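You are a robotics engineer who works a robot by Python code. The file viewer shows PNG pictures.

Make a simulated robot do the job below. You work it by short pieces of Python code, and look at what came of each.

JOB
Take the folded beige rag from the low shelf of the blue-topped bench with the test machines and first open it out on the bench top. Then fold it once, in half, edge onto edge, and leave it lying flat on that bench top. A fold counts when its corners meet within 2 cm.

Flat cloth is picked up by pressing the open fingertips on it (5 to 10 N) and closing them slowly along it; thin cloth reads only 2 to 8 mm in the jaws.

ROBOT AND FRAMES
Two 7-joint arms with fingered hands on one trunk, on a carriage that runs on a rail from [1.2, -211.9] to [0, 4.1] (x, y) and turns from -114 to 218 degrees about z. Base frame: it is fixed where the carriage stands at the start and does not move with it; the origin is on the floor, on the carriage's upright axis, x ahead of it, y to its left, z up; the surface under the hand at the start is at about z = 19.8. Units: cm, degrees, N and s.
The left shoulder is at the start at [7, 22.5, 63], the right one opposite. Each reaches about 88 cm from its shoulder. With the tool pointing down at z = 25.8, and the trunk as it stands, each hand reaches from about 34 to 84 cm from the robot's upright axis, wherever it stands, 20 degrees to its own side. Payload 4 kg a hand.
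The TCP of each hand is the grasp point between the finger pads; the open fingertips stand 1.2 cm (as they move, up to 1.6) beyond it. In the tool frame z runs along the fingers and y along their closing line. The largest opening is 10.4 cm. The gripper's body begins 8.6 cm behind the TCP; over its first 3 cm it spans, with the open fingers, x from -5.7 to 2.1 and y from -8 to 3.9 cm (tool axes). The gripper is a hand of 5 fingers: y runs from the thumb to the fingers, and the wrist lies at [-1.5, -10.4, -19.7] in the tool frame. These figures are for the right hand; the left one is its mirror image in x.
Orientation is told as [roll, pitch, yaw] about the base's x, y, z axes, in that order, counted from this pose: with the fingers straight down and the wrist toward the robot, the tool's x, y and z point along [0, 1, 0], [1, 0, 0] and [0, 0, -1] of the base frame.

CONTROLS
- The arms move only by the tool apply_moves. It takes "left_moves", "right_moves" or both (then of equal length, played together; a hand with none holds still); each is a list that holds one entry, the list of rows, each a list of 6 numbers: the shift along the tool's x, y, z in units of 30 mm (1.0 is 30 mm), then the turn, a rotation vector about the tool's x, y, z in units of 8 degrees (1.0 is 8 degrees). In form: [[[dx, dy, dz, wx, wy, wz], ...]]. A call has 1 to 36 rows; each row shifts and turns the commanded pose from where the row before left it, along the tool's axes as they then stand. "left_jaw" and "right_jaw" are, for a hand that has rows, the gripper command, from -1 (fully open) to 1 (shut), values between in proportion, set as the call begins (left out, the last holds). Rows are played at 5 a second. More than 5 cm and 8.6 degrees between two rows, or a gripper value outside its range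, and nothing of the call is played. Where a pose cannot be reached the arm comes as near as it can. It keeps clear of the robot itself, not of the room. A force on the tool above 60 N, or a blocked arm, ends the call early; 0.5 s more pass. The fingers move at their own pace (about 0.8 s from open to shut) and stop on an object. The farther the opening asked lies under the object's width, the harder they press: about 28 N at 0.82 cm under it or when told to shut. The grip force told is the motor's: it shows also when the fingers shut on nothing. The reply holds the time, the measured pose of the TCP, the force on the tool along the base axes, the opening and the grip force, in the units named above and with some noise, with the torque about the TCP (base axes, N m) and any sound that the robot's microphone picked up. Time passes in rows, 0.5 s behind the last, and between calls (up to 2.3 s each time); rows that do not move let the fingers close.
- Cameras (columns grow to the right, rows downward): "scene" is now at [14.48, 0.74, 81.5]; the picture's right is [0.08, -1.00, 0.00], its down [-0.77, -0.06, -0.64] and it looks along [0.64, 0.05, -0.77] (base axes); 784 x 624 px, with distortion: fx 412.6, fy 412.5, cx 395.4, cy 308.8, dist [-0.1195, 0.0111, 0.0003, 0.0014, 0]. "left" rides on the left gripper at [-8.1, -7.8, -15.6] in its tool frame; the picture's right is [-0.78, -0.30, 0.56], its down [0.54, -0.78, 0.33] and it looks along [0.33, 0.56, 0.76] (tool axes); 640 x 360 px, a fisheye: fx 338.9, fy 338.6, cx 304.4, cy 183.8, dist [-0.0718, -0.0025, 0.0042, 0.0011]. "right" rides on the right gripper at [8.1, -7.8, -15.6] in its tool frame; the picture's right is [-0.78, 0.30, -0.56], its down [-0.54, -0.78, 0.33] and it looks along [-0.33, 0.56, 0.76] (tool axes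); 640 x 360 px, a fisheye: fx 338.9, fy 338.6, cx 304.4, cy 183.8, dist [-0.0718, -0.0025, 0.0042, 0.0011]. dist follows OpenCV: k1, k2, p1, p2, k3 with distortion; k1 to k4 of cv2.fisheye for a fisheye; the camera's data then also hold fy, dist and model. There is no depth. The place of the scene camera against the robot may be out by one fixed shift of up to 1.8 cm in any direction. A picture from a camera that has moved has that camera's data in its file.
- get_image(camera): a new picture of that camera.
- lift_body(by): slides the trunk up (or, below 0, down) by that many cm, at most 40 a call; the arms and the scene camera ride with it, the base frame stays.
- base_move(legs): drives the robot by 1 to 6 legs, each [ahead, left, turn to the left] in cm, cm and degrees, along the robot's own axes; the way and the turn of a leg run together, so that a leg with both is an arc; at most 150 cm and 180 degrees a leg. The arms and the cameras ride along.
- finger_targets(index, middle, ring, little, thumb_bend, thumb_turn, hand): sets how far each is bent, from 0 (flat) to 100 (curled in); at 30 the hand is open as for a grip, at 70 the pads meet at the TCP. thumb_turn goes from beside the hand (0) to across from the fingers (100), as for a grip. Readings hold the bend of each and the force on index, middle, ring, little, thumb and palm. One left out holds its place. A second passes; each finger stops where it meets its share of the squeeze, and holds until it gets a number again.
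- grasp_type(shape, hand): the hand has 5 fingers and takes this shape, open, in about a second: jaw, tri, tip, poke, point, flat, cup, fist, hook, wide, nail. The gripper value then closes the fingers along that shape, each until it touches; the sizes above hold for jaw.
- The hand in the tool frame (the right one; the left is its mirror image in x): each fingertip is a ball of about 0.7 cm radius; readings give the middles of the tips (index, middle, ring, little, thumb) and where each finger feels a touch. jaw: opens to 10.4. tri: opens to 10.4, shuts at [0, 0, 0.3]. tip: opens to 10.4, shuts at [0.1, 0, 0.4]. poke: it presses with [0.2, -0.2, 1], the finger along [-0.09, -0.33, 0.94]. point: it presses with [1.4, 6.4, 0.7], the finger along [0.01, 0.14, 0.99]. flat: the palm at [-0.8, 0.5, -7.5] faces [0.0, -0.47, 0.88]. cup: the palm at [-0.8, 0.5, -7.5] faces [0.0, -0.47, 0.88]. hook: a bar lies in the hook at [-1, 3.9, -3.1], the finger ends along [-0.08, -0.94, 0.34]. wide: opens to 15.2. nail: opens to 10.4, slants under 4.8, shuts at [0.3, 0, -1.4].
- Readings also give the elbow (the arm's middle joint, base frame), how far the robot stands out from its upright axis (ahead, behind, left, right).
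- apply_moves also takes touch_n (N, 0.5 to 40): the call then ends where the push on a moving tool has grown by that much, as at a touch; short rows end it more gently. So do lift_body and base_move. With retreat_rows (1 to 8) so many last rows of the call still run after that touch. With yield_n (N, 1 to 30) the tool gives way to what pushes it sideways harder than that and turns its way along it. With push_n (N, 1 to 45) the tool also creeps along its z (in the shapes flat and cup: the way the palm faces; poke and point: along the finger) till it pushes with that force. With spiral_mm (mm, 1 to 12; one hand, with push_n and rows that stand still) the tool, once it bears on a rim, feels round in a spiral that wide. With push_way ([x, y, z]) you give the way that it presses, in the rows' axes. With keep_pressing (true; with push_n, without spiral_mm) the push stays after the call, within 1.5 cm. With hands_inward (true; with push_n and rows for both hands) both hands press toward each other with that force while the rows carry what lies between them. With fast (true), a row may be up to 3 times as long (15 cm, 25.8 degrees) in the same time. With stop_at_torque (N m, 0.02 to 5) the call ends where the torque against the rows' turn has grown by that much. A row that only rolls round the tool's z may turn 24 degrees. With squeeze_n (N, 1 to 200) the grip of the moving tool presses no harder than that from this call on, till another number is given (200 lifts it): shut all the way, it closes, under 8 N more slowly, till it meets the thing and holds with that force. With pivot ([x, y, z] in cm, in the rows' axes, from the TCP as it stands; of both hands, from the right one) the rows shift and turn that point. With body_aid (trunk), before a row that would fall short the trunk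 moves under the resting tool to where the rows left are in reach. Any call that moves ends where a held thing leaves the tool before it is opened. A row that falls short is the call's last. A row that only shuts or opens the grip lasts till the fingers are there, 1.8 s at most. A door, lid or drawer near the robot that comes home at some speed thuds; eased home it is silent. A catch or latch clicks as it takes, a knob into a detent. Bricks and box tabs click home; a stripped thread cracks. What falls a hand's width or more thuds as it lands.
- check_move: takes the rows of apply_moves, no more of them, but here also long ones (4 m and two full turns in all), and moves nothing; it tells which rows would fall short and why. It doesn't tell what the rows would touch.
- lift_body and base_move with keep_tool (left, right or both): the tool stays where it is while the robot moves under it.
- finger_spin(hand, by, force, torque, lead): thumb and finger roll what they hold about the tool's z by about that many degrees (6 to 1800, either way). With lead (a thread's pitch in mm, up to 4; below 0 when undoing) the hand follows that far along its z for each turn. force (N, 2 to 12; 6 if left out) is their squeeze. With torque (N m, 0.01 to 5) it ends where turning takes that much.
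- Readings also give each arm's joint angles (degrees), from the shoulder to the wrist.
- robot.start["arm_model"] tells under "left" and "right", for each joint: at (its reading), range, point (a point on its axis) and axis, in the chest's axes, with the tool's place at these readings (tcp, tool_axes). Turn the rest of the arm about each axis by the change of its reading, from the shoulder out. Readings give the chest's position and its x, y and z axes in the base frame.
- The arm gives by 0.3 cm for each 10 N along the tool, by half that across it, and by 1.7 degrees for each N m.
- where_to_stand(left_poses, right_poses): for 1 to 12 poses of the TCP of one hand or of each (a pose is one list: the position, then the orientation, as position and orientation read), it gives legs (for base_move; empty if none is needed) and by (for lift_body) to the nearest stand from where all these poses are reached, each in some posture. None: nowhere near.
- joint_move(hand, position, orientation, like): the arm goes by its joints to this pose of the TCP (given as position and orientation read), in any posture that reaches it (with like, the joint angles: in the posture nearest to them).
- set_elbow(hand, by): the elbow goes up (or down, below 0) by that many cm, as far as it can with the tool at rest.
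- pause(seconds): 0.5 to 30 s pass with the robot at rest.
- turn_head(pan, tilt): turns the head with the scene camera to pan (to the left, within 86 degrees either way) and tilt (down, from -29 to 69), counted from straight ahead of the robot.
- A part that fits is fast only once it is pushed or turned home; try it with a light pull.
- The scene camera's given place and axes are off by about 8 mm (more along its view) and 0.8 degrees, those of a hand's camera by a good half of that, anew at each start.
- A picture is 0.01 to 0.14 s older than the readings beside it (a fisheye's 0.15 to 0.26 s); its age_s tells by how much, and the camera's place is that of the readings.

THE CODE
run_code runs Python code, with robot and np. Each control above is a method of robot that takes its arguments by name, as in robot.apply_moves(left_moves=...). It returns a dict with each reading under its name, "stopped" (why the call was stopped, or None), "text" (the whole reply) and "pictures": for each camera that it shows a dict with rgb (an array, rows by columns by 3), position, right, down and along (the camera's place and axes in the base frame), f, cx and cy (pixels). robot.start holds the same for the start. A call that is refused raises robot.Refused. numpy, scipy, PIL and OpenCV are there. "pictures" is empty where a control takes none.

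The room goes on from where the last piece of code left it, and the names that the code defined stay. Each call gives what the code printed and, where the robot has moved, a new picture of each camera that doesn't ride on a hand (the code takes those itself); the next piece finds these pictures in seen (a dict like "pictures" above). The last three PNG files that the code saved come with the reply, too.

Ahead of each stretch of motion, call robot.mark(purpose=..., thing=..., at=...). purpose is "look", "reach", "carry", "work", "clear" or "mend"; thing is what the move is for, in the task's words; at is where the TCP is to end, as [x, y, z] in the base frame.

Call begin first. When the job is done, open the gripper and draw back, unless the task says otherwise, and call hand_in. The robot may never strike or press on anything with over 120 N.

Request:
begin()

```text
The code runs in /workdir/runs/start0.
t: 0.0
left_position: [51.36, 29.88, 38.92]
left_orientation: [0.0, 0.1, 0.0]
left_wrist_force: [-0.1, -0.1, 0.1]
left_moment: [0.04, -0.02, 0.0]
left_grip_width: 10.38
left_gripper_force: 0.1
left_shape: jaw
left_bend: [30.0, 30.0, 30.0, 30.0, 30.0, 97.0]
left_finger forces: [0.0, 0.1, 0.0, 0.1, 0.0, 0.0]
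left_fingertips: [[-0.59, 5.75, 0.21], [0.98, 5.89, 0.42], [2.82, 6.03, -0.11], [4.27, 5.69, -1.89], [0.02, -5.82, 0.19]]
left_joint angles: [-42.9, 124.7, 21.9, 122.2, 53.3, -38.7, 81.3]
left_elbow: [22.34, 50.02, 76.62]
right_position: [49.8, -15.01, 47.49]
right_orientation: [0.0, 0.0, 0.0]
right_wrist_force: [-0.2, -0.5, -0.5]
right_moment: [0.0, 0.01, -0.02]
right_grip_width: 10.34
right_gripper_force: 0.0
right_shape: jaw
right_bend: [30.0, 30.0, 30.0, 30.0, 30.0, 97.0]
right_finger forces: [0.0, 0.1, 0.0, 0.0, 0.0, 0.0]
right_fingertips: [[0.6, 5.85, 0.36], [-1.07, 6.02, 0.41], [-2.76, 5.89, -0.11], [-4.34, 5.64, -1.89], [-0.02, -5.85, 0.19]]
right_joint angles: [75.7, 46.6, -65.3, 126.7, 54.1, -96.7, 70.2]
right_elbow: [30.99, -46.1, 57.8]
trunk travel left (down, up): [-12.5, 81.5]
robot x, y, heading: [-0.09, -0.57, 0.1]
stands out: [59.1, 22.8, 58.2, 234.0]
chest position: [0.01, -0.07, 62.97]
chest axes: [[1.0, 0.0, 0.0], [0.0, 1.0, 0.0], [0.0, 0.0, 1.0]]
head pan, tilt: [4.5, 50.2]
at 0 s; pictures: scene
```

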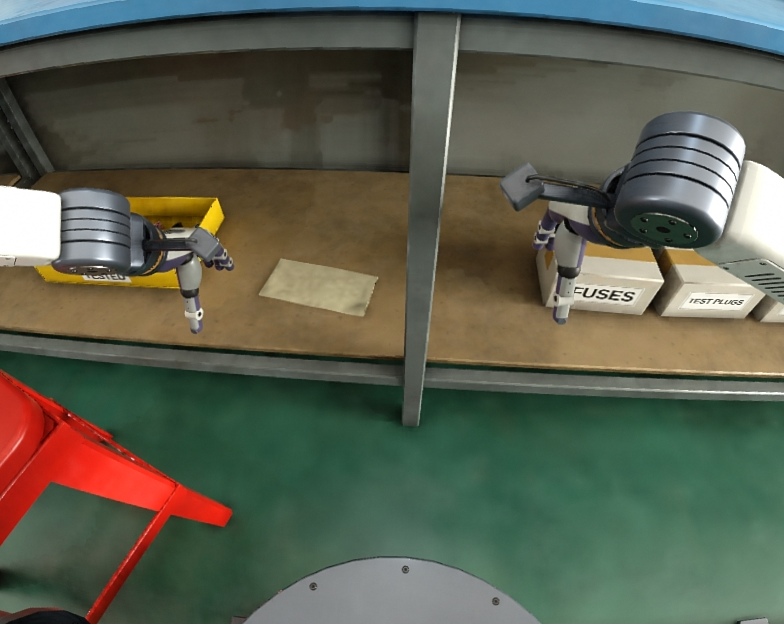

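```python
import numpy as np, cv2, json
from PIL import Image
s=robot.start
print(s.keys())
for k,v in s.items():
    if k not in ('pictures','text'): print(k, v)
p=s['pictures']['scene']
print({k:v for k,v in p.items() if k!='rgb'})
for c in ('left','right'):
    r=robot.get_image(camera=c)
    pp=r['pictures'][c]
    print({k:v for k,v in pp.items() if k!='rgb'})
    Image.fromarray(pp['rgb']).save(f'{c}.png')
Image.fromarray(p['rgb']).resize((1568,1248),Image.LANCZOS).save('s.png')
```

```text
dict_keys(['stopped', 'text', 't', 'left_position', 'left_orientation', 'left_wrist_force', 'left_moment', 'left_grip_width', 'left_gripper_force', 'left_shape', 'left_bend', 'left_finger forces', 'left_fingertips', 'left_joint angles', 'left_elbow', 'right_position', 'right_orientation', 'right_wrist_force', 'right_moment', 'right_grip_width', 'right_gripper_force', 'right_shape', 'right_bend', 'right_finger forces', 'right_fingertips', 'right_joint angles', 'right_elbow', 'trunk travel left (down, up)', 'robot x, y, heading', 'stands out', 'chest position', 'chest axes', 'head pan, tilt', 'pictures', 'arm_model'])
stopped None
t 0.0
left_position [51.36, 29.88, 38.92]
left_orientation [0.0, 0.1, 0.0]
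left_wrist_force [-0.1, -0.1, 0.1]
left_moment [0.04, -0.02, 0.0]
left_grip_width 10.38
left_gripper_force 0.1
left_shape jaw
left_bend [30.0, 30.0, 30.0, 30.0, 30.0, 97.0]
left_finger forces [0.0, 0.1, 0.0, 0.1, 0.0, 0.0]
left_fingertips [[-0.59, 5.75, 0.21], [0.98, 5.89, 0.42], [2.82, 6.03, -0.11], [4.27, 5.69, -1.89], [0.02, -5.82, 0.19]]
left_joint angles [-42.9, 124.7, 21.9, 122.2, 53.3, -38.7, 81.3]
left_elbow [22.34, 50.02, 76.62]
right_position [49.8, -15.01, 47.49]
right_orientation [0.0, 0.0, 0.0]
right_wrist_force [-0.2, -0.5, -0.5]
right_moment [0.0, 0.01, -0.02]
right_grip_width 10.34
right_gripper_force 0.0
right_shape jaw
right_bend [30.0, 30.0, 30.0, 30.0, 30.0, 97.0]
right_finger forces [0.0, 0.1, 0.0, 0.0, 0.0, 0.0]
right_fingertips [[0.6, 5.85, 0.36], [-1.07, 6.02, 0.41], [-2.76, 5.89, -0.11], [-4.34, 5.64, -1.89], [-0.02, -5.85, 0.19]]
right_joint angles [75.7, 46.6, -65.3, 126.7, 54.1, -96.7, 70.2]
right_elbow [30.99, -46.1, 57.8]
trunk travel left (down, up) [-12.5, 81.5]
robot x, y, heading [-0.09, -0.57, 0.1]
stands out [59.1, 22.8, 58.2, 234.0]
chest position [0.01, -0.07, 62.97]
chest axes [[1.0, 0.0, 0.0], [0.0, 1.0, 0.0], [0.0, 0.0, 1.0]]
head pan, tilt [4.5, 50.2]
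arm_model {'left': {'at': [-42.93, 124.73, 21.93, 122.2, 53.29, -38.67, 81.33], 'range': [[-66.0, 170.0], [-23.0, 147.0], [-147.0, 147.0], [2.0, 144.0], [-164.0, 164.0], [-115.0, 115.0], [-172.0, 172.0]], 'point': [[7.0, 15.5, 0.0], [7.0, 22.5, 0.0], [10.96, 30.88, 4.25], [21.97, 50.02, 13.37], [29.15, 44.85, 7.83], [41.01, 31.41, -4.5], [44.32, 31.41, -8.89]], 'axis': [[0.0, -1.0, 0.0], [0.7322, 0.0, -0.6811], [-0.388, -0.8219, -0.4171], [-0.2459, 0.5284, -0.8126], [-0.5449, 0.618, 0.5667], [-0.7896, -0.1507, -0.5948], [-0.6017, 0.0003, 0.7987]], 'slides': [False, False, False, False, False, False, False], 'tcp': [51.45, 29.9, -24.22], 'tool_axes': [[0.0003, 1.0, -0.0002], [1.0, -0.0003, -0.0001], [-0.0001, -0.0002, -1.0]]}, 'right': {'at': [75.69, 46.59, -65.32, 126.69, 54.15, -96.66, 70.23], 'range': [[-66.0, 170.0], [-23.0, 147.0], [-147.0, 147.0], [2.0, 144.0], [-164.0, 164.0], [-115.0, 115.0], [-172.0, 172.0]], 'point': [[7.0, -15.5, 0.0], [7.0, -22.5, 0.0], [13.79, -29.91, -1.73], [31.12, -45.95, -5.29], [35.11, -36.8, -2.25], [39.41, -16.46, 4.17], [42.72, -16.46, -0.23]], 'axis': [[0.0, -1.0, 0.0], [-0.2471, 0.0, -0.969], [0.6658, -0.7265, -0.1698], [-0.0694, -0.2869, 0.9555], [0.1979, 0.9348, 0.295], [0.7519, -0.3379, 0.5661], [0.6017, 0.0006, -0.7987]], 'slides': [False, False, False, False, False, False, False], 'tcp': [49.85, -14.95, -15.56], 'tool_axes': [[-0.0006, 1.0, 0.0003], [1.0, 0.0006, -0.0002], [-0.0002, 0.0003, -1.0]]}}
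{'position': array([14.48,  0.74, 81.5 ]), 'right': array([ 0.0782, -0.9969,  0.    ]), 'down': array([-0.7654, -0.06  , -0.6408]), 'along': array([ 0.6388,  0.0501, -0.7677]), 'f': 412.6, 'cx': 395.4, 'cy': 308.8, 'fy': 412.5, 'dist': array([-0.1195,  0.0111,  0.0003,  0.0014,  0.    ]), 'model': 'radial', 'age_s': 0.036}
{'position': array([43.49, 21.81, 54.27]), 'right': array([-0.2964, -0.777 , -0.5553]), 'down': array([-0.7768,  0.5344, -0.3333]), 'along': array([ 0.5557,  0.3325, -0.762 ]), 'f': 338.9, 'cx': 304.4, 'cy': 183.8, 'fy': 338.6, 'dist': array([-0.0718, -0.0025,  0.0042,  0.0011]), 'model': 'fisheye', 'age_s': 0.231}
{'position': array([42.  , -6.8 , 63.05]), 'right': array([ 0.2958, -0.7757,  0.5575]), 'down': array([-0.7759, -0.5356, -0.3334]), 'along': array([ 0.5572, -0.3339, -0.7603]), 'f': 338.9, 'cx': 304.4, 'cy': 183.8, 'fy': 338.6, 'dist': array([-0.0718, -0.0025,  0.0042,  0.0011]), 'model': 'fisheye', 'age_s': 0.195}
at 0 s; pictures: left.png, right.png, s.png
```

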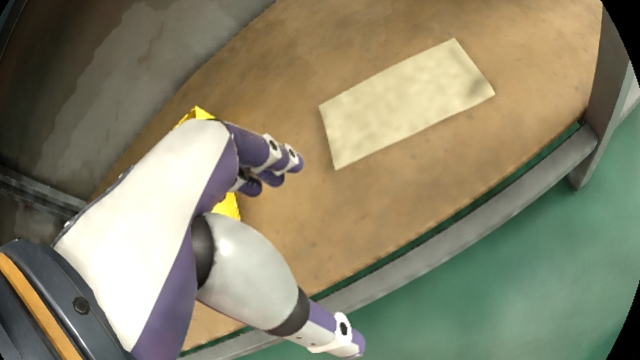

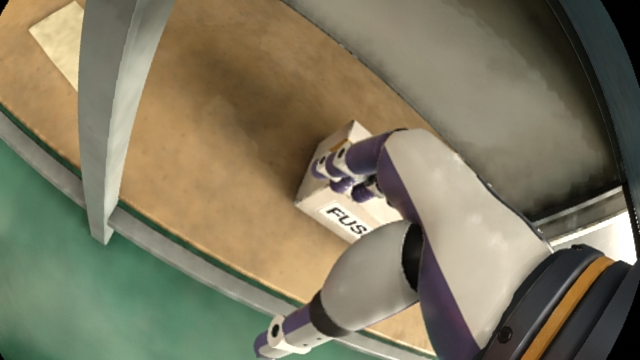

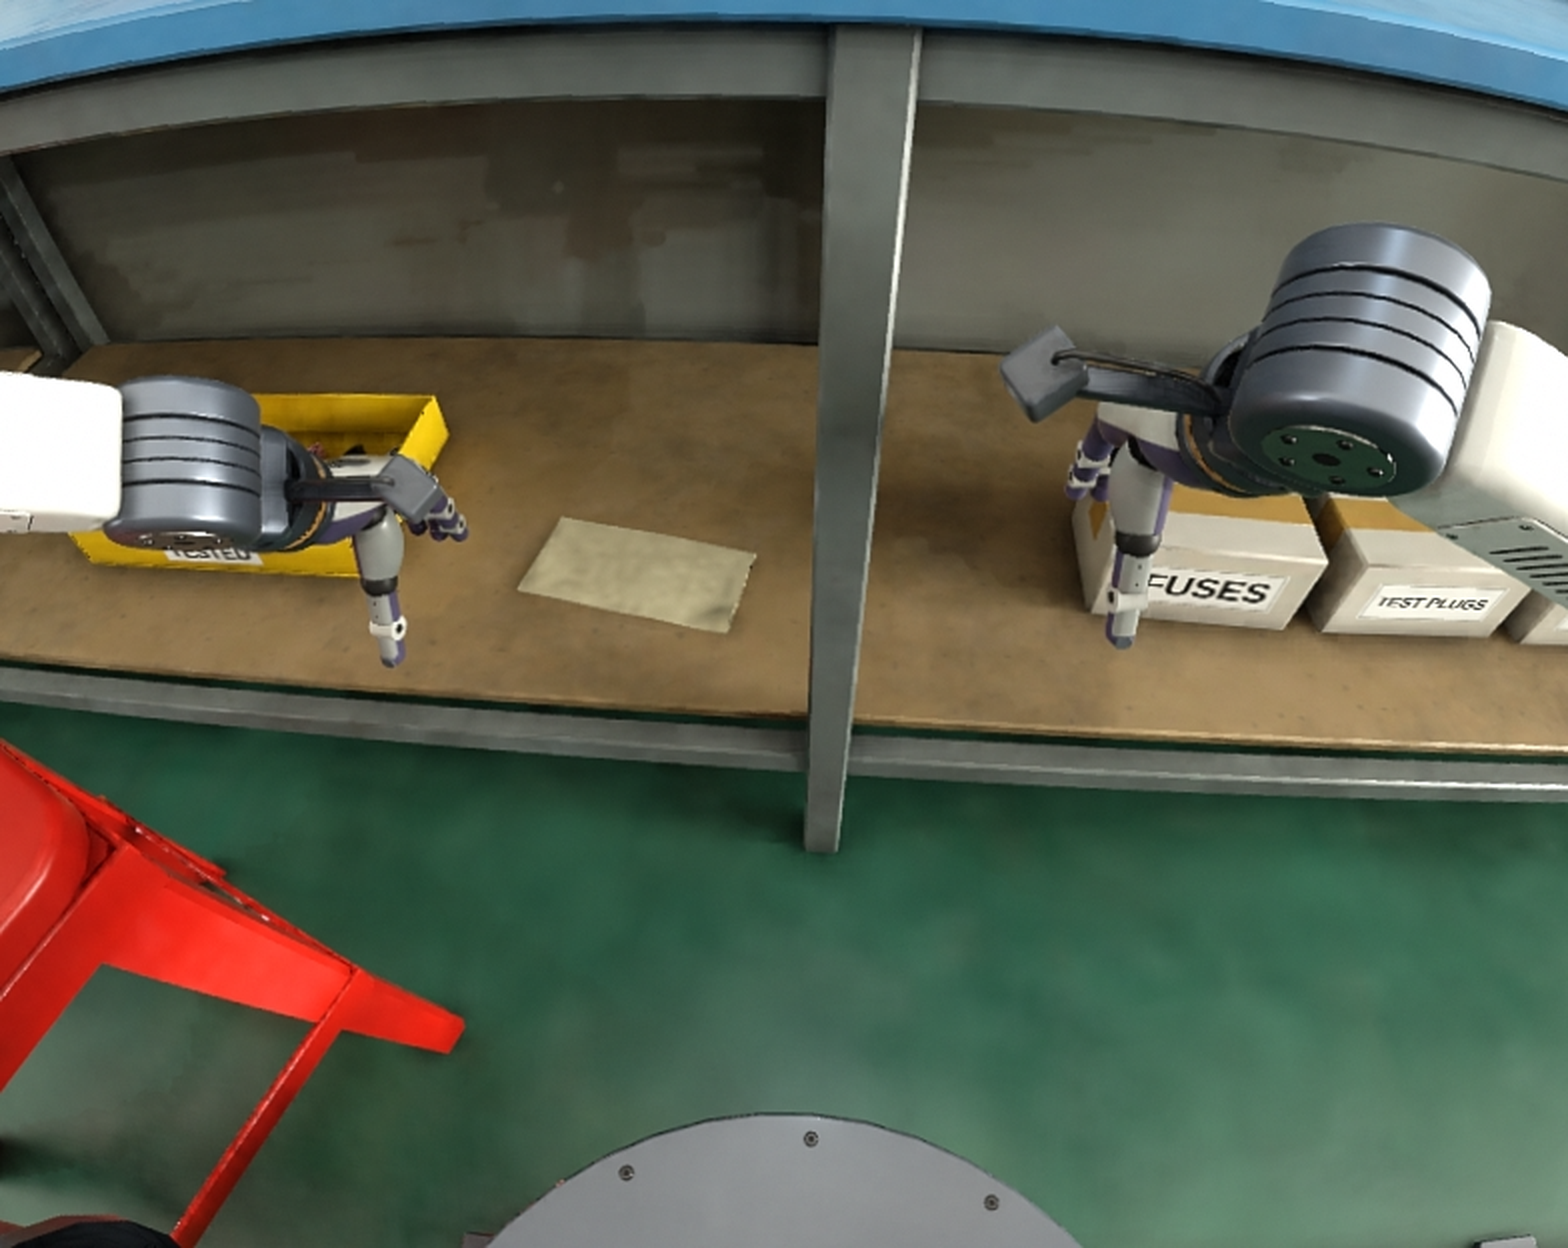

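```python
from scipy.spatial.transform import Rotation as Rot
def Kmat(p): return np.array([[p['f'],0,p['cx']],[0,p.get('fy',p['f']),p['cy']],[0,0,1.]])
def ray(p,u,v):
    pts=np.array([[[u,v]]],float)
    if p['model']=='fisheye':
        n=cv2.fisheye.undistortPoints(pts,Kmat(p),np.array(p['dist'],float))[0,0]
    else:
        n=cv2.undistortPointsIter(pts,Kmat(p),np.array(p['dist'],float),None,None,(3,100,1e-9))[0,0]
    d=n[0]*np.array(p['right'])+n[1]*np.array(p['down'])+np.array(p['along'])
    return d/np.linalg.norm(d)
def onz(p,u,v,z):
    d=ray(p,u,v); o=np.array(p['position']); return o+d*(z-o[2])/d[2]
def onx(p,u,v,x):
    d=ray(p,u,v); o=np.array(p['position']); return o+d*(x-o[0])/d[0]
def proj(p,P):
    P=np.atleast_2d(np.array(P,float))-np.array(p['position'])
    Q=np.stack([P@p['right'],P@p['down'],P@p['along']],1)
    if p['model']=='fisheye':
        uv,_=cv2.fisheye.projectPoints(Q[None],np.zeros(3),np.zeros(3),Kmat(p),np.array(p['dist'],float)); return uv[0]
    uv,_=cv2.projectPoints(Q,np.zeros(3),np.zeros(3),Kmat(p),np.array(p['dist'],float)); return uv[:,0]
def tri(obs):
    A=np.zeros((3,3));b=np.zeros(3)
    for p,u,v in obs:
        d=ray(p,u,v);M=np.eye(3)-np.outer(d,d);A+=M;b+=M@np.array(p['position'])
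    X=np.linalg.solve(A,b)
    return X,[round(float(np.linalg.norm(np.cross(X-p['position'],ray(p,u,v)))),2) for p,u,v in obs]
def crop(p,box,k,name):
    im=Image.fromarray(p['rgb']).crop(box); im=im.resize((im.width*k,im.height*k),Image.BICUBIC); im.save(name)
np.set_printoptions(precision=2,suppress=True)
S0=robot.start['pictures']['scene']
L0=robot.get_image(camera='left')['pictures']['left']
R0=robot.get_image(camera='right')['pictures']['right']
sc=[(280.5,258.5),(378,276.5),(364,316),(258.7,294.7)]
lc=[(319,106),(455,38),(495,94),(335,169)]
for a,b in zip(sc,lc):
    print(onz(S0,*a,19.8),onz(L0,*b,19.8),tri([(S0,*a),(L0,*b)]))
print('leg foot',onz(S0,403,426,0),onz(S0,419,426,0))
print('shelf edge',[onz(S0,*q,19.8) for q in [(200,346),(400,357),(600,368)]])
print('shelf back',[onz(S0,*q,19.8) for q in [(200,168),(400,172)]])
print('yellow',[onz(S0,*q,19.8) for q in [(45,282),(180,288),(224,218)]])
for x in (52,54,56):
  print(x,[onx(S0,*q,x) for q in [(417,13),(460,16),(415,49),(440,0),(200,52),(200,22),(200,2)]])
crop(S0,(240,235,400,335),8,'a.png')
crop(L0,(300,20,520,190),6,'b.png')
```

```text
[78.21 31.08 19.8 ] [78.79 30.22 19.8 ] (array([74.47, 29.23, 23.72]), [0.21, 0.21])
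[74.29  9.07 19.8 ] [74.57  7.95 19.8 ] (array([72.57,  8.8 , 21.79]), [0.15, 0.15])
[63.55 10.64 19.8 ] [63.65  9.72 19.8 ] (array([62.55, 10.35, 21.34]), [0.19, 0.19])
[67.38 32.81 19.8 ] [67.81 32.12 19.8 ] (array([66.06, 31.67, 21.77]), [0.35, 0.35])
leg foot [50.51  1.98  0.  ] [50.77 -1.37  0.  ]
shelf edge [array([53.97, 40.4 , 19.8 ]), array([54.76,  3.08, 19.8 ]), array([ 54.93, -32.79,  19.8 ])]
shelf back [array([114.54,  65.61,  19.8 ]), array([114.7 ,   7.35,  19.8 ])]
yellow [array([67.55, 86.12, 19.8 ]), array([67.98, 50.63, 19.8 ]), array([91.69, 49.36, 19.8 ])]
52 [array([52.  ,  1.99, 73.13]), array([52.  , -1.41, 73.02]), array([52.  ,  2.07, 70.34]), array([52.  ,  0.24, 74.13]), array([52.  , 21.1 , 70.34]), array([52.  , 20.36, 72.85]), array([52.  , 19.9 , 74.43])]
54 [array([54.  ,  2.06, 72.68]), array([54.  , -1.53, 72.57]), array([54.  ,  2.14, 69.74]), array([54.  ,  0.22, 73.74]), array([54.  , 22.19, 69.75]), array([54.  , 21.4 , 72.39]), array([54.  , 20.93, 74.05])]
56 [array([56.  ,  2.13, 72.24]), array([56.  , -1.64, 72.12]), array([56.  ,  2.21, 69.15]), array([56.  ,  0.19, 73.35]), array([56.  , 23.27, 69.16]), array([56.  , 22.45, 71.93]), array([56.  , 21.95, 73.68])]
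at 0 s; pictures: a.png, b.png
```

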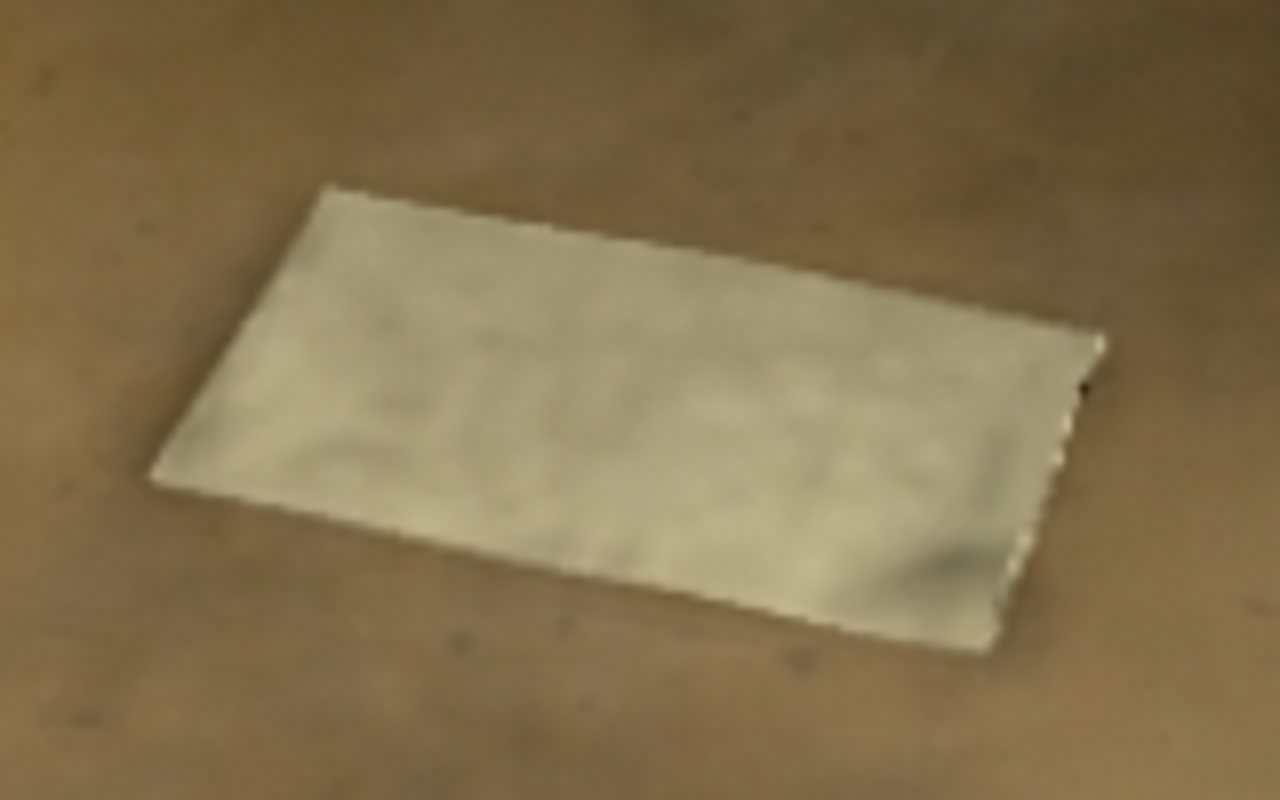

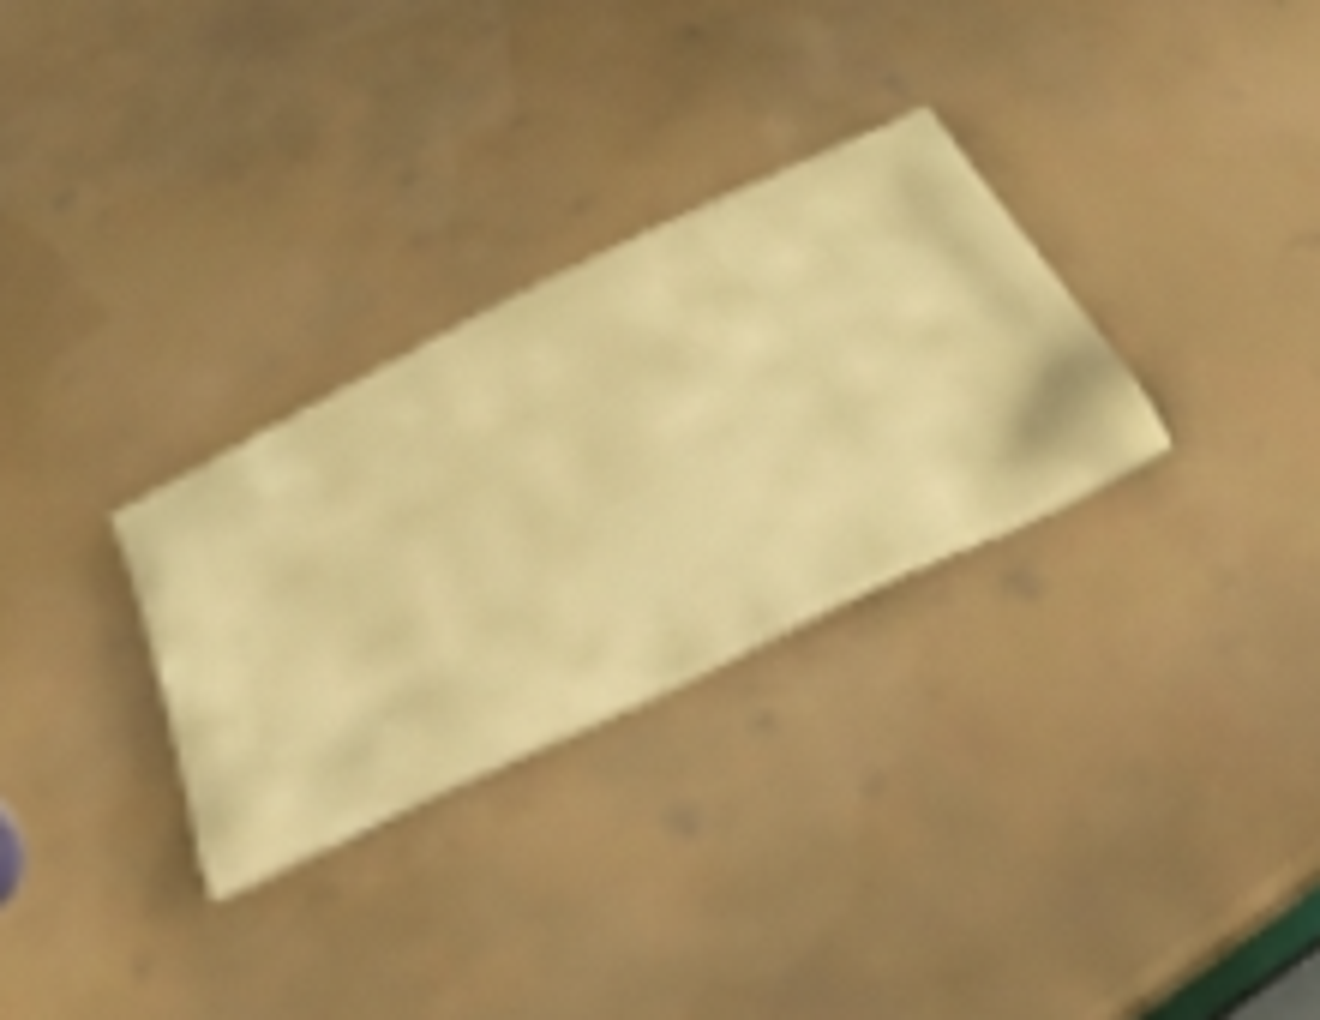

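```python
def avg(cam,n=8):
    ps=[robot.get_image(camera=cam)['pictures'][cam] for _ in range(n)]
    p=dict(ps[-1]); p['rgb']=np.mean([q['rgb'].astype(float) for q in ps],0).round().astype(np.uint8)
    for k in ('position','right','down','along'): p[k]=np.mean([q[k] for q in ps],0)
    return p
S0a=avg('scene'); L0a=avg('left')
crop(S0a,(250,245,390,325),10,'a.png')
robot.mark(purpose='look',thing='bench top',at=[51.4,29.9,38.9])
r=robot.turn_head(pan=4.5,tilt=15)
print(r['text'])
```

```text
t: 1.4
left_position: [51.36, 29.88, 38.92]
left_orientation: [0.0, 0.1, 0.0]
left_wrist_force: [0.7, -0.6, -0.2]
left_moment: [-0.01, -0.02, 0.0]
left_grip_width: 10.38
left_gripper_force: 0.1
left_shape: jaw
left_bend: [30.0, 30.0, 30.0, 30.0, 30.0, 97.0]
left_finger forces: [0.0, 0.0, 0.0, 0.0, 0.0, 0.0]
left_fingertips: [[-0.59, 5.75, 0.21], [0.98, 5.89, 0.42], [2.82, 6.03, -0.11], [4.27, 5.69, -1.89], [0.02, -5.82, 0.19]]
left_joint angles: [-42.9, 124.7, 21.9, 122.2, 53.3, -38.7, 81.3]
left_elbow: [22.34, 50.02, 76.62]
right_position: [49.8, -15.01, 47.49]
right_orientation: [0.0, 0.0, 0.0]
right_wrist_force: [-0.7, 0.2, 1.2]
right_moment: [0.0, 0.04, -0.02]
right_grip_width: 10.34
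right_gripper_force: 0.1
right_shape: jaw
right_bend: [30.0, 30.0, 30.0, 30.0, 30.0, 97.0]
right_finger forces: [0.0, 0.0, 0.1, 0.0, 0.0, 0.1]
right_fingertips: [[0.6, 5.85, 0.36], [-1.07, 6.02, 0.41], [-2.76, 5.89, -0.11], [-4.34, 5.64, -1.89], [-0.02, -5.85, 0.19]]
right_joint angles: [75.7, 46.6, -65.3, 126.7, 54.1, -96.7, 70.2]
right_elbow: [30.99, -46.1, 57.8]
trunk travel left (down, up): [-12.5, 81.5]
robot x, y, heading: [-0.09, -0.57, 0.1]
stands out: [59.1, 22.8, 58.2, 234.0]
chest position: [0.01, -0.07, 62.97]
chest axes: [[1.0, 0.0, 0.0], [0.0, 1.0, 0.0], [0.0, 0.0, 1.0]]
head pan, tilt: [4.5, 14.9]
at 1 s; pictures: scene, a.png
```

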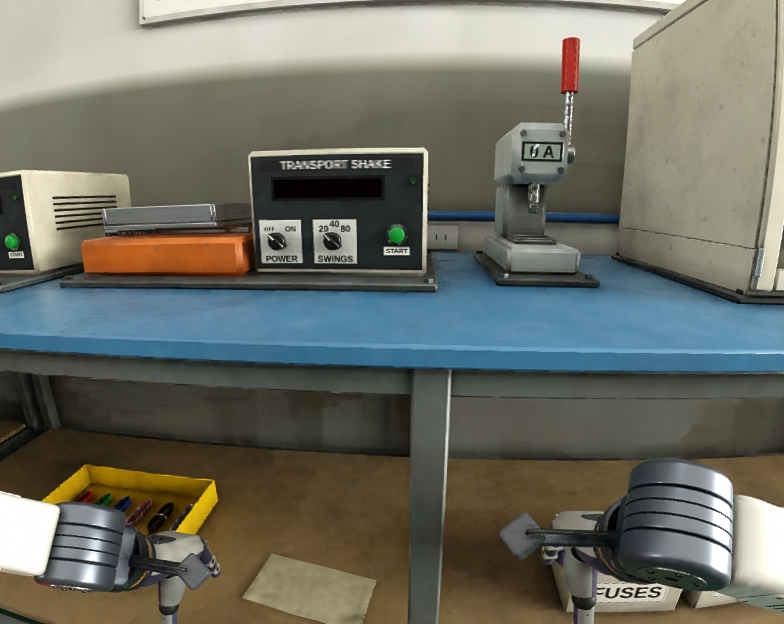

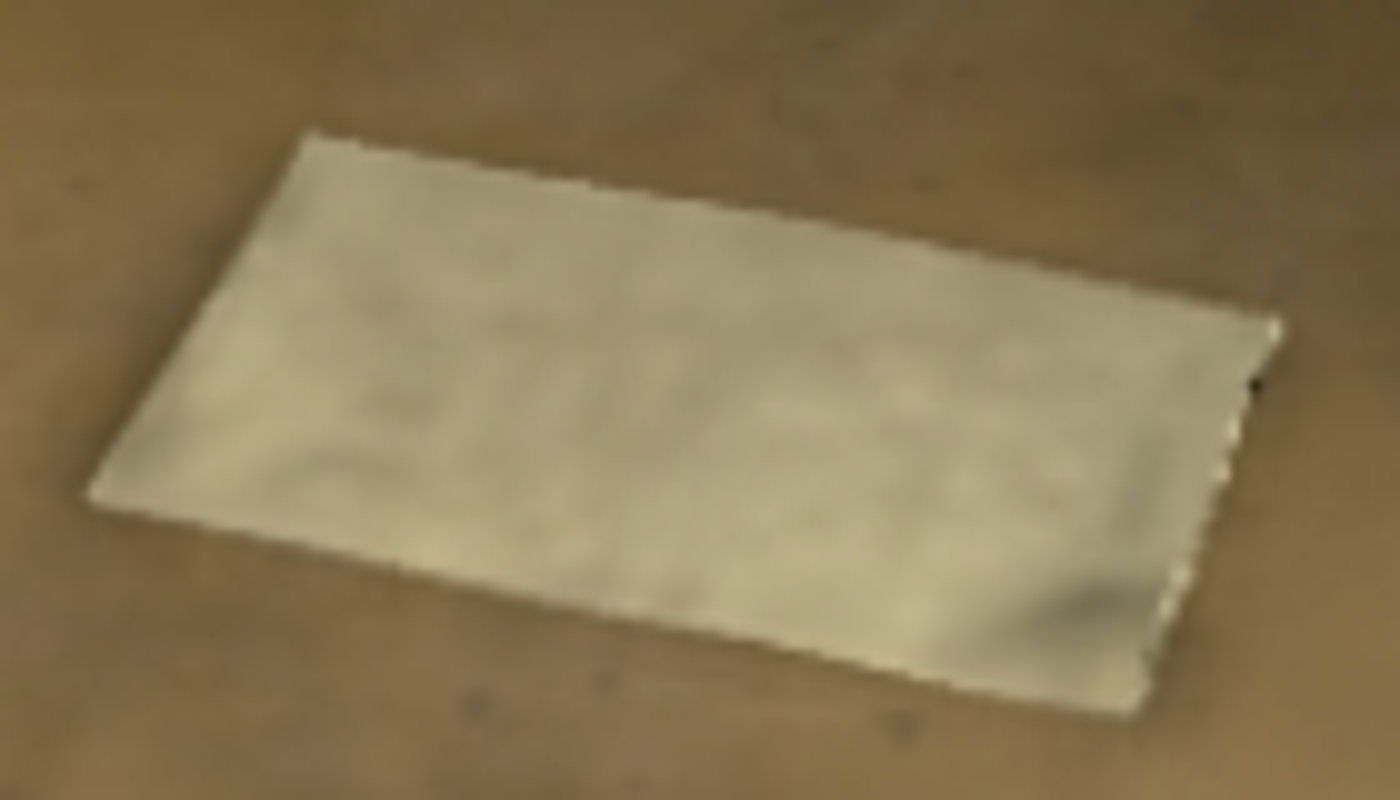

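```python
S1=avg('scene')
print({k:v for k,v in S1.items() if k!='rgb'})
print('leg top',tri([(S0,417,13),(S1,414,368)]),tri([(S0,460,16),(S1,451,369)]))
for x in (46,48,50,52):
    print(x,[onx(S1,*q,x) for q in [(430,349),(430,367),(200,339),(200,358),(700,354),(700,372)]])
for z in (74,75,76):
    print(z,[onz(S1,*q,z) for q in [(430,349),(60,288),(437,292),(499,286),(599,287),(742,303),(612,260),(450,252)]])
sc1=[(271,553),(376,579),(243,598)]
print([onz(S1,*q,19.8) for q in sc1])
crop(S1,(230,540,390,624),8,'a.png')
crop(S1,(0,130,784,420),2,'b.png')
```

```text
{'position': array([17.06,  0.94, 88.36]), 'right': array([ 0.08, -1.  ,  0.  ]), 'down': array([-0.26, -0.02, -0.97]), 'along': array([ 0.96,  0.08, -0.26]), 'f': 412.6, 'cx': 395.4, 'cy': 308.8, 'fy': 412.5, 'dist': array([-0.12,  0.01,  0.  ,  0.  ,  0.  ]), 'model': 'radial', 'age_s': 0.016}
leg top (array([53.65,  2.04, 72.76]), [0.01, 0.01]) (array([54.24, -1.54, 72.51]), [0.0, 0.0])
46 [array([46.  ,  0.63, 77.59]), array([46.  ,  0.6 , 76.14]), array([46.  , 18.87, 77.81]), array([46.  , 19.1 , 76.17]), array([ 46.  , -19.91,  77.57]), array([ 46.  , -20.24,  76.1 ])]
48 [array([48.  ,  0.61, 76.84]), array([48.  ,  0.57, 75.3 ]), array([48.  , 20.11, 77.08]), array([48.  , 20.36, 75.33]), array([ 48.  , -21.35,  76.82]), array([ 48.  , -21.7 ,  75.25])]
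50 [array([50.  ,  0.59, 76.1 ]), array([50.  ,  0.55, 74.45]), array([50.  , 21.35, 76.35]), array([50.  , 21.61, 74.49]), array([ 50.  , -22.8 ,  76.08]), array([ 50.  , -23.16,  74.4 ])]
52 [array([52.  ,  0.57, 75.35]), array([52.  ,  0.53, 73.61]), array([52.  , 22.58, 75.62]), array([52.  , 22.87, 73.65]), array([ 52.  , -24.24,  75.33]), array([ 52.  , -24.63,  73.55])]
74 [array([55.63,  0.53, 74.  ]), array([81.1, 69.4, 74. ]), array([81.72, -0.65, 74.  ]), array([ 87.41, -11.43,  74.  ]), array([ 88.39, -29.19,  74.  ]), array([ 78.7 , -49.12,  74.  ]), array([124.3 , -46.98,  74.  ]), array([134.13,  -5.33,  74.  ])]
75 [array([52.95,  0.56, 75.  ]), array([76.64, 64.63, 75.  ]), array([77.22, -0.54, 75.  ]), array([ 82.51, -10.57,  75.  ]), array([ 83.43, -27.09,  75.  ]), array([ 74.41, -45.63,  75.  ]), array([116.83, -43.65,  75.  ]), array([125.98,  -4.89,  75.  ])]
76 [array([50.26,  0.59, 76.  ]), array([72.18, 59.86, 76.  ]), array([72.72, -0.43, 76.  ]), array([77.61, -9.71, 76.  ]), array([ 78.46, -24.99,  76.  ]), array([ 70.11, -42.15,  76.  ]), array([109.36, -40.31,  76.  ]), array([117.82,  -4.46,  76.  ])]
[array([78.73, 31.29, 19.8 ]), array([74.87,  9.22, 19.8 ]), array([67.64, 32.81, 19.8 ])]
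at 1 s; pictures: a.png, b.png
```

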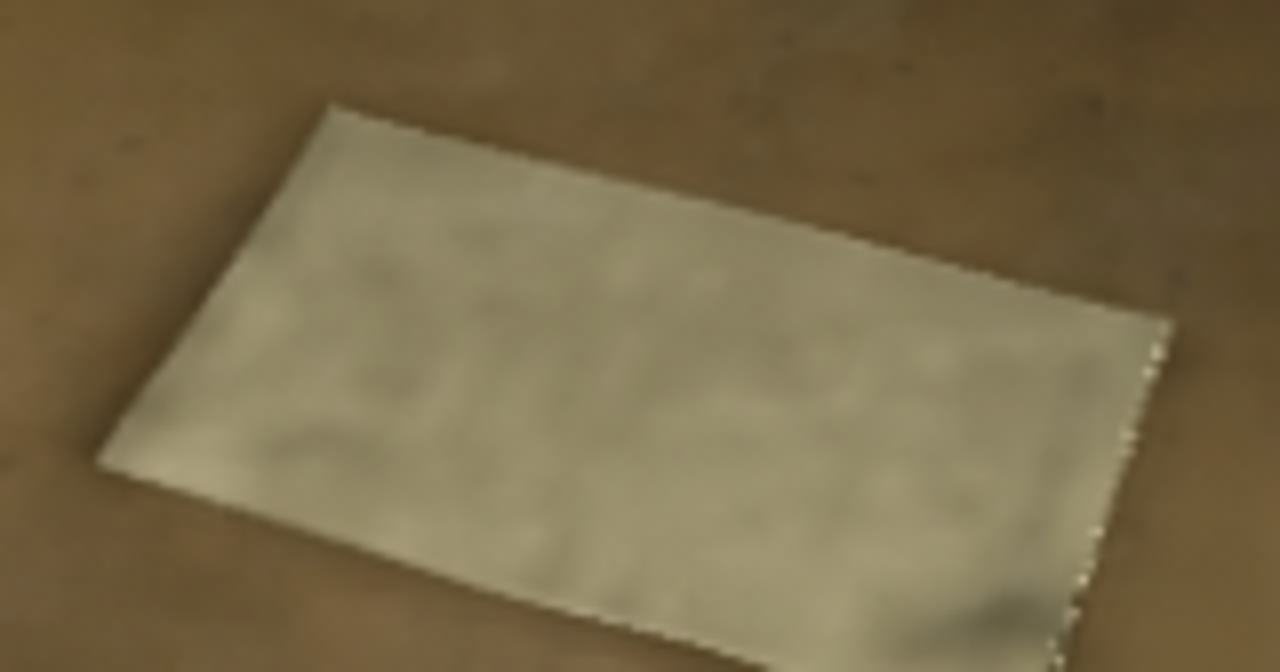

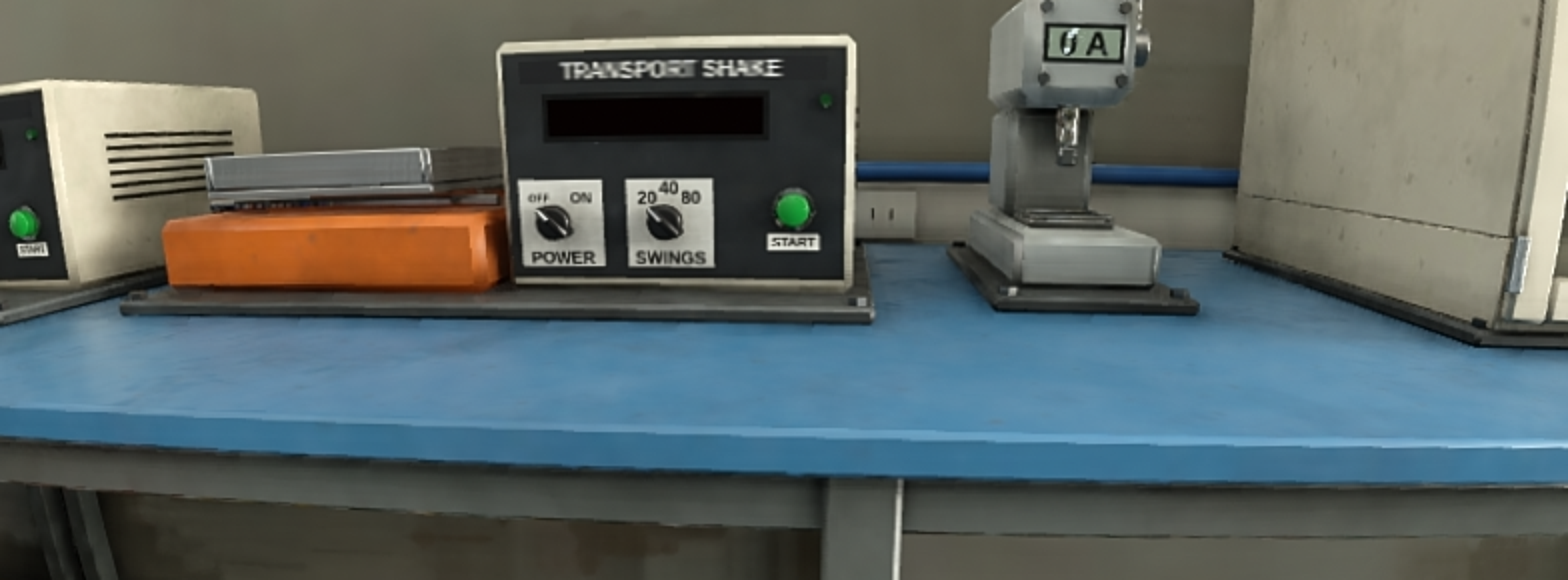

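```python
R0m=np.array([[0,1,0],[1,0,0],[0,0,-1.]]).T
def RM(o): return Rot.from_euler('xyz',o,degrees=True).as_matrix()@R0m
def ORI(R): return Rot.from_matrix(R@R0m.T).as_euler('xyz',degrees=True)
last=r
def state():
    return last
def pose(h):
    return np.array(last[h+'_position'],float),RM(last[h+'_orientation'])
from scipy.spatial.transform import Slerp
from scipy.interpolate import PchipInterpolator
def plan(h,wps,n=None,step=2.5,rstep=6.0,ease=True,start=None):
    p0,Rr=pose(h) if start is None else (np.array(start[0],float),RM(start[1]))
    P=[p0];Rs=[Rr]
    for w in wps:
        P.append(np.array(w[0],float)); Rs.append(Rs[-1] if w[1] is None else RM(w[1]))
    P=np.array(P)
    d=[max(np.linalg.norm(P[i+1]-P[i])/step,np.degrees(Rot.from_matrix(Rs[i].T@Rs[i+1]).magnitude())/rstep,1e-3) for i in range(len(P)-1)]
    T=np.concatenate([[0],np.cumsum(d)])
    if n is None: n=int(np.ceil(T[-1]))+(1 if ease else 0)
    u=np.linspace(0,1,n+1)
    if ease and n>3: u=0.6*u+0.4*(0.5-0.5*np.cos(np.pi*u))
    tt=np.clip(u*T[-1],0,T[-1])
    PP=PchipInterpolator(T,P)(tt) if len(P)>2 else P[0]+np.outer(u,P[1]-P[0])
    RR=Slerp(T,Rot.from_matrix(np.array(Rs)))(tt).as_matrix()
    return torows(PP,RR)
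def torows(PP,RR):
    rows=[]
    for i in range(len(PP)-1):
        dp=RR[i].T@(PP[i+1]-PP[i])/3.0
        w=np.degrees(Rot.from_matrix(RR[i].T@RR[i+1]).as_rotvec())/8
        rows.append([float(x) for x in (*dp,*w)])
    return rows
def show(r,hs=('left','right')):
    print('t',r['t'],'stopped',r['stopped'])
    for h in hs:
        print(h,'pos',r[h+'_position'],'ori',r[h+'_orientation'],'F',r[h+'_wrist_force'],'w',r[h+'_grip_width'],'gf',r[h+'_gripper_force'],'ff',r[h+'_finger forces'],'\n   elbow',r[h+'_elbow'],'q',r[h+'_joint angles'])
def do(**k):
    global last
    for h in ('left','right'):
        if h in k: k[h+'_moves']=[k.pop(h)]
    last=robot.apply_moves(**k); return last
rows=plan('left',[([66,22.5,28],[0,0,-10])])
print(len(rows)); print(robot.check_move(left_moves=[rows])['text'])
robot.mark(purpose='reach',thing='rag',at=[66,22.5,28])
last=robot.turn_head(pan=12,tilt=42)
do(left=rows); show(last)
L1=avg('left'); Image.fromarray(L1['rgb']).resize((1920,1080),Image.BICUBIC).save('a.png')
```

```text
9
left hand would fall short: row 7, 8, 9 (row 7: joint 1, 2 at its end (1 is at the shoulder); short by 1.1 cm and 1.0 degrees; another posture of the arm reaches the last pose; with body_aid the robot looks for a place from which the rows are in reach)
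left fingertips at the last pose, as now bent (base frame): [[71.7, 20.9, 27.6], [72.1, 22.6, 27.5], [72.5, 24.2, 27.9], [72.5, 25.8, 29.8], [60.3, 23.5, 27.7]]
t 4.6 stopped None
left pos [62.51, 24.3, 30.29] ori [-0.1, 0.2, -7.6] F [-0.3, 0.8, -0.5] w 10.38 gf 0.0 ff [0.1, 0.1, 0.0, 0.1, 0.0, 0.0] 
   elbow [34.29, 40.42, 72.83] q [-66.9, 146.7, 28.6, 95.0, 51.9, -21.9, 86.8]
right pos [49.81, -14.99, 47.46] ori [0.0, 0.0, 0.0] F [0.2, 0.5, 0.2] w 10.34 gf 0.2 ff [0.0, 0.0, 0.0, 0.0, 0.0, 0.1] 
   elbow [31.31, -46.16, 57.89] q [75.5, 46.6, -65.5, 126.7, 53.9, -96.5, 70.3]
at 5 s; pictures: scene, a.png
```

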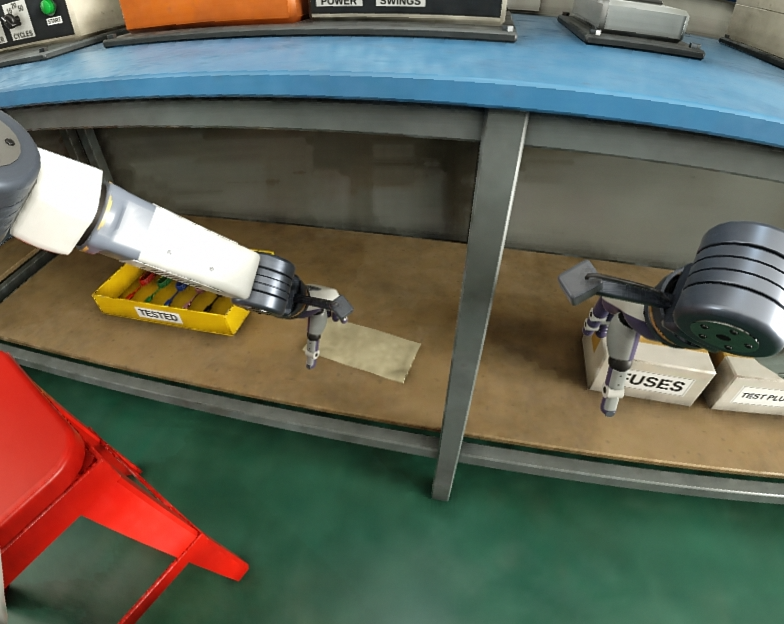

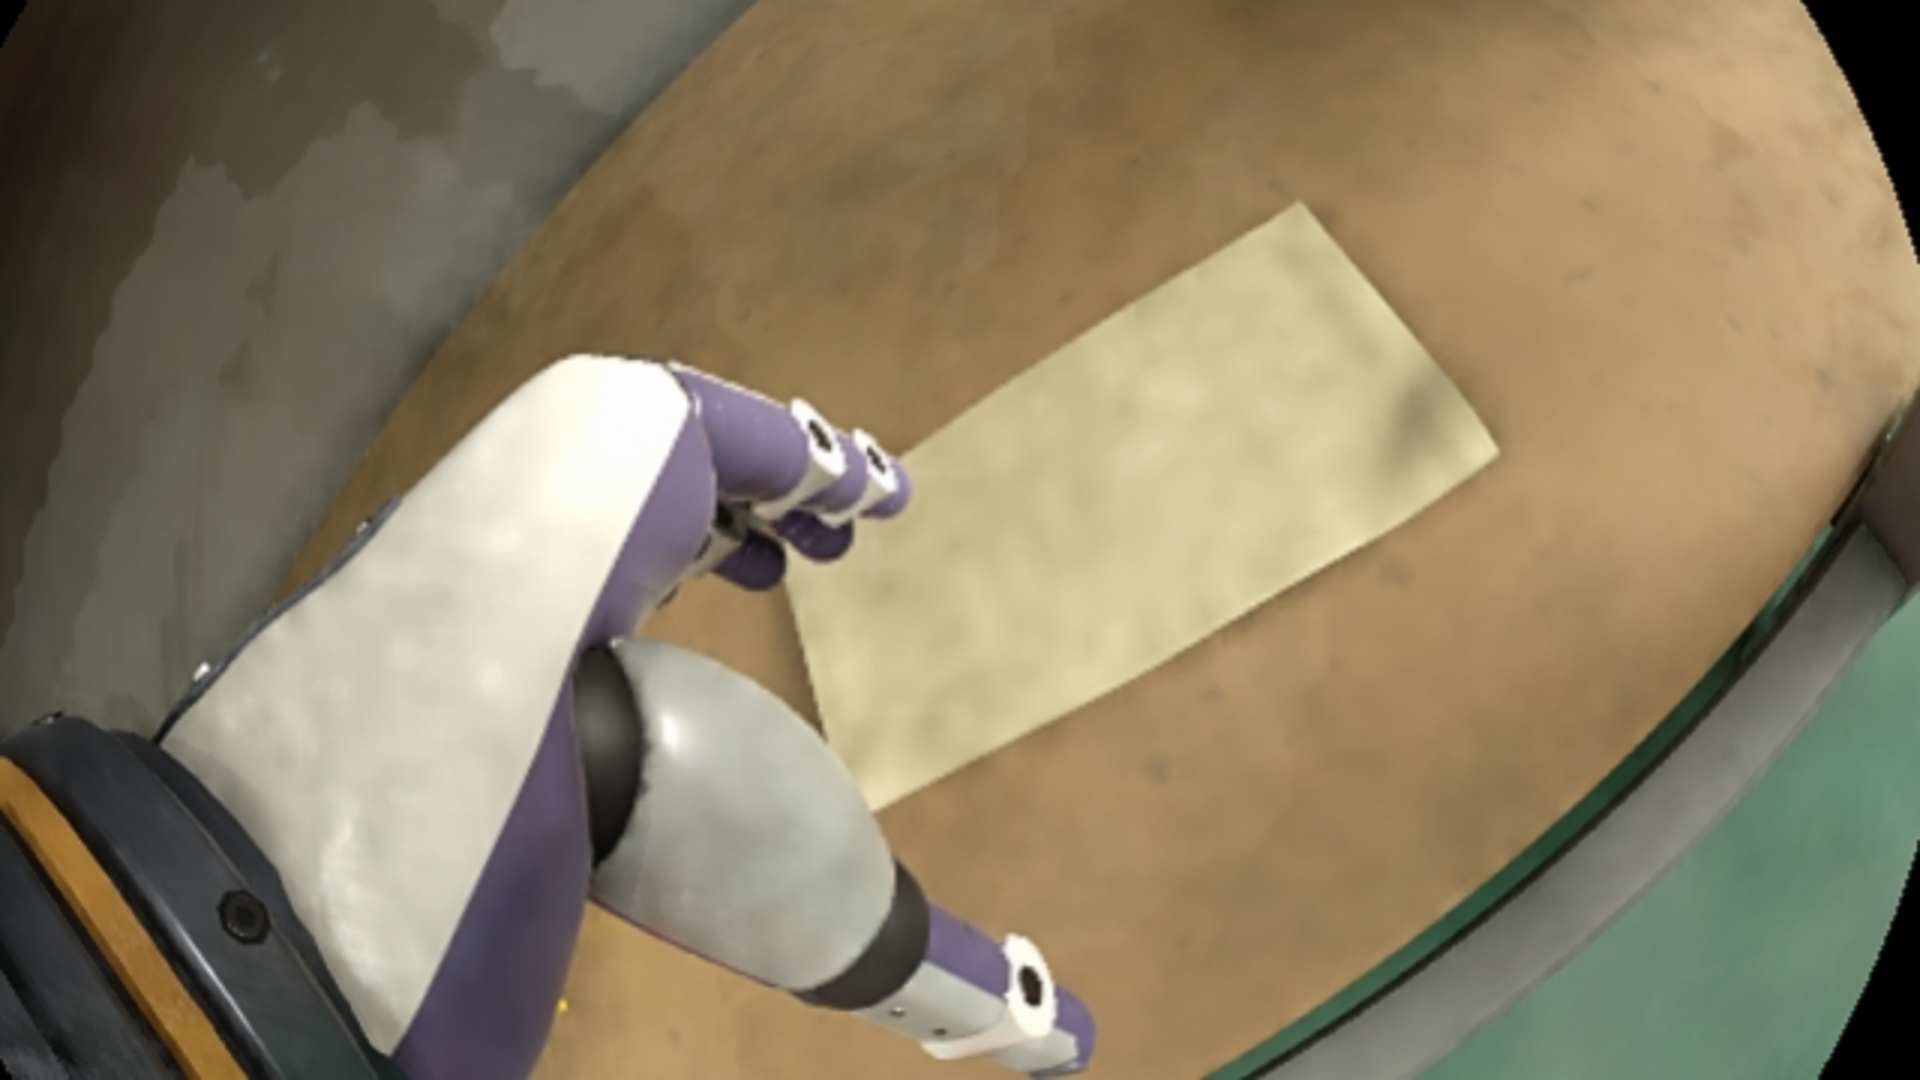

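```python
AM=robot.start['arm_model']
def fk(h,q,chest=None):
    m=AM[h]; R=np.eye(3); t=np.zeros(3); pts=[]
    for i in range(7):
        a=np.array(m['axis'][i]); p=np.array(m['point'][i])
        pts.append(R@p+t)
        Ri=Rot.from_rotvec(a/np.linalg.norm(a)*np.radians(q[i]-m['at'][i])).as_matrix()
        t=R@(p-Ri@p)+t; R=R@Ri
    c=np.array(last['chest position']) if chest is None else np.array(chest)
    return R@np.array(m['tcp'])+t+c, R@np.array(m['tool_axes']).T, np.array(pts)+c
print(fk('left',last['left_joint angles'])[:2])
from scipy.optimize import least_squares
def ik(h,pos,ori,q0,chest=None,elbz=None):
    Rt=RM(ori); rg=np.array(AM[h]['range'])
    def f(q):
        p,R,pts=fk(h,q,chest)
        e=[*(p-pos),*(np.degrees(Rot.from_matrix(R@Rt.T).as_rotvec())*0.5),*(0.0005*(q-q0))]
        if elbz is not None: e.append(0.05*(pts[3][2]-elbz))
        return e
    s=least_squares(f,np.clip(q0,rg[:,0]+.01,rg[:,1]-.01),bounds=(rg[:,0],rg[:,1]))
    p,R,pts=fk(h,s.x,chest)
    return s.x,np.linalg.norm(p-pos),pts[3]
q=np.array(last['left_joint angles'])
for ez in (72,68,64,60,56,52,48,44):
    q,e,el=ik('left',np.array(last['left_position']),last['left_orientation'],q,elbz=ez); 
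    q2,e2,el2=ik('left',np.array([70,21,21]),[0,0,-10],q,elbz=ez-4)
    print(ez,q.round(),round(e,2),el,'|',q2.round(),round(e2,2),el2)
crop(L1,(400,55,510,175),10,'a.png')
crop(L1,(255,170,420,280),8,'b.png')
```

```text
(array([62.66, 24.22, 30.24]), array([[ 0.13,  0.99, -0.  ],
       [ 0.99, -0.13, -0.  ],
       [-0.  , -0.  , -1.  ]]))
72 [-66. 147.  27.  96.  51. -21.  89.] 0.15 [34.34 40.26 73.29] | [-66. 147.  24.  94.  35. -14. 103.] 12.0 [34.31 40.36 73.21]
68 [-66. 147.  27.  96.  51. -21.  89.] 0.15 [34.34 40.26 73.29] | [-66. 147.  24.  94.  35. -14. 103.] 12.0 [34.31 40.36 73.21]
64 [-66. 147.  27.  96.  51. -21.  89.] 0.15 [34.34 40.26 73.29] | [-66. 147.  24.  94.  35. -14. 103.] 12.0 [34.31 40.36 73.21]
60 [-66. 147.  27.  96.  51. -21.  89.] 0.15 [34.34 40.26 73.29] | [-66. 147.  24.  94.  35. -14. 103.] 12.0 [34.31 40.36 73.21]
56 [-66. 147.  27.  96.  51. -21.  89.] 0.15 [34.34 40.26 73.29] | [-66. 147.  24.  94.  35. -14. 103.] 12.0 [34.31 40.36 73.21]
52 [-66. 147.  27.  96.  51. -21.  89.] 0.15 [34.34 40.26 73.29] | [-66. 147.  24.  94.  35. -14. 103.] 12.0 [34.31 40.36 73.21]
48 [-66. 147.  27.  96.  51. -21.  89.] 0.15 [34.34 40.26 73.29] | [-66. 147.  24.  94.  35. -14. 103.] 12.0 [34.31 40.36 73.21]
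44 [-66. 147.  27.  96.  51. -21.  89.] 0.15 [34.34 40.26 73.29] | [-66. 147.  24.  94.  35. -14. 103.] 12.0 [34.31 40.36 73.21]
at 5 s; pictures: a.png, b.png
```

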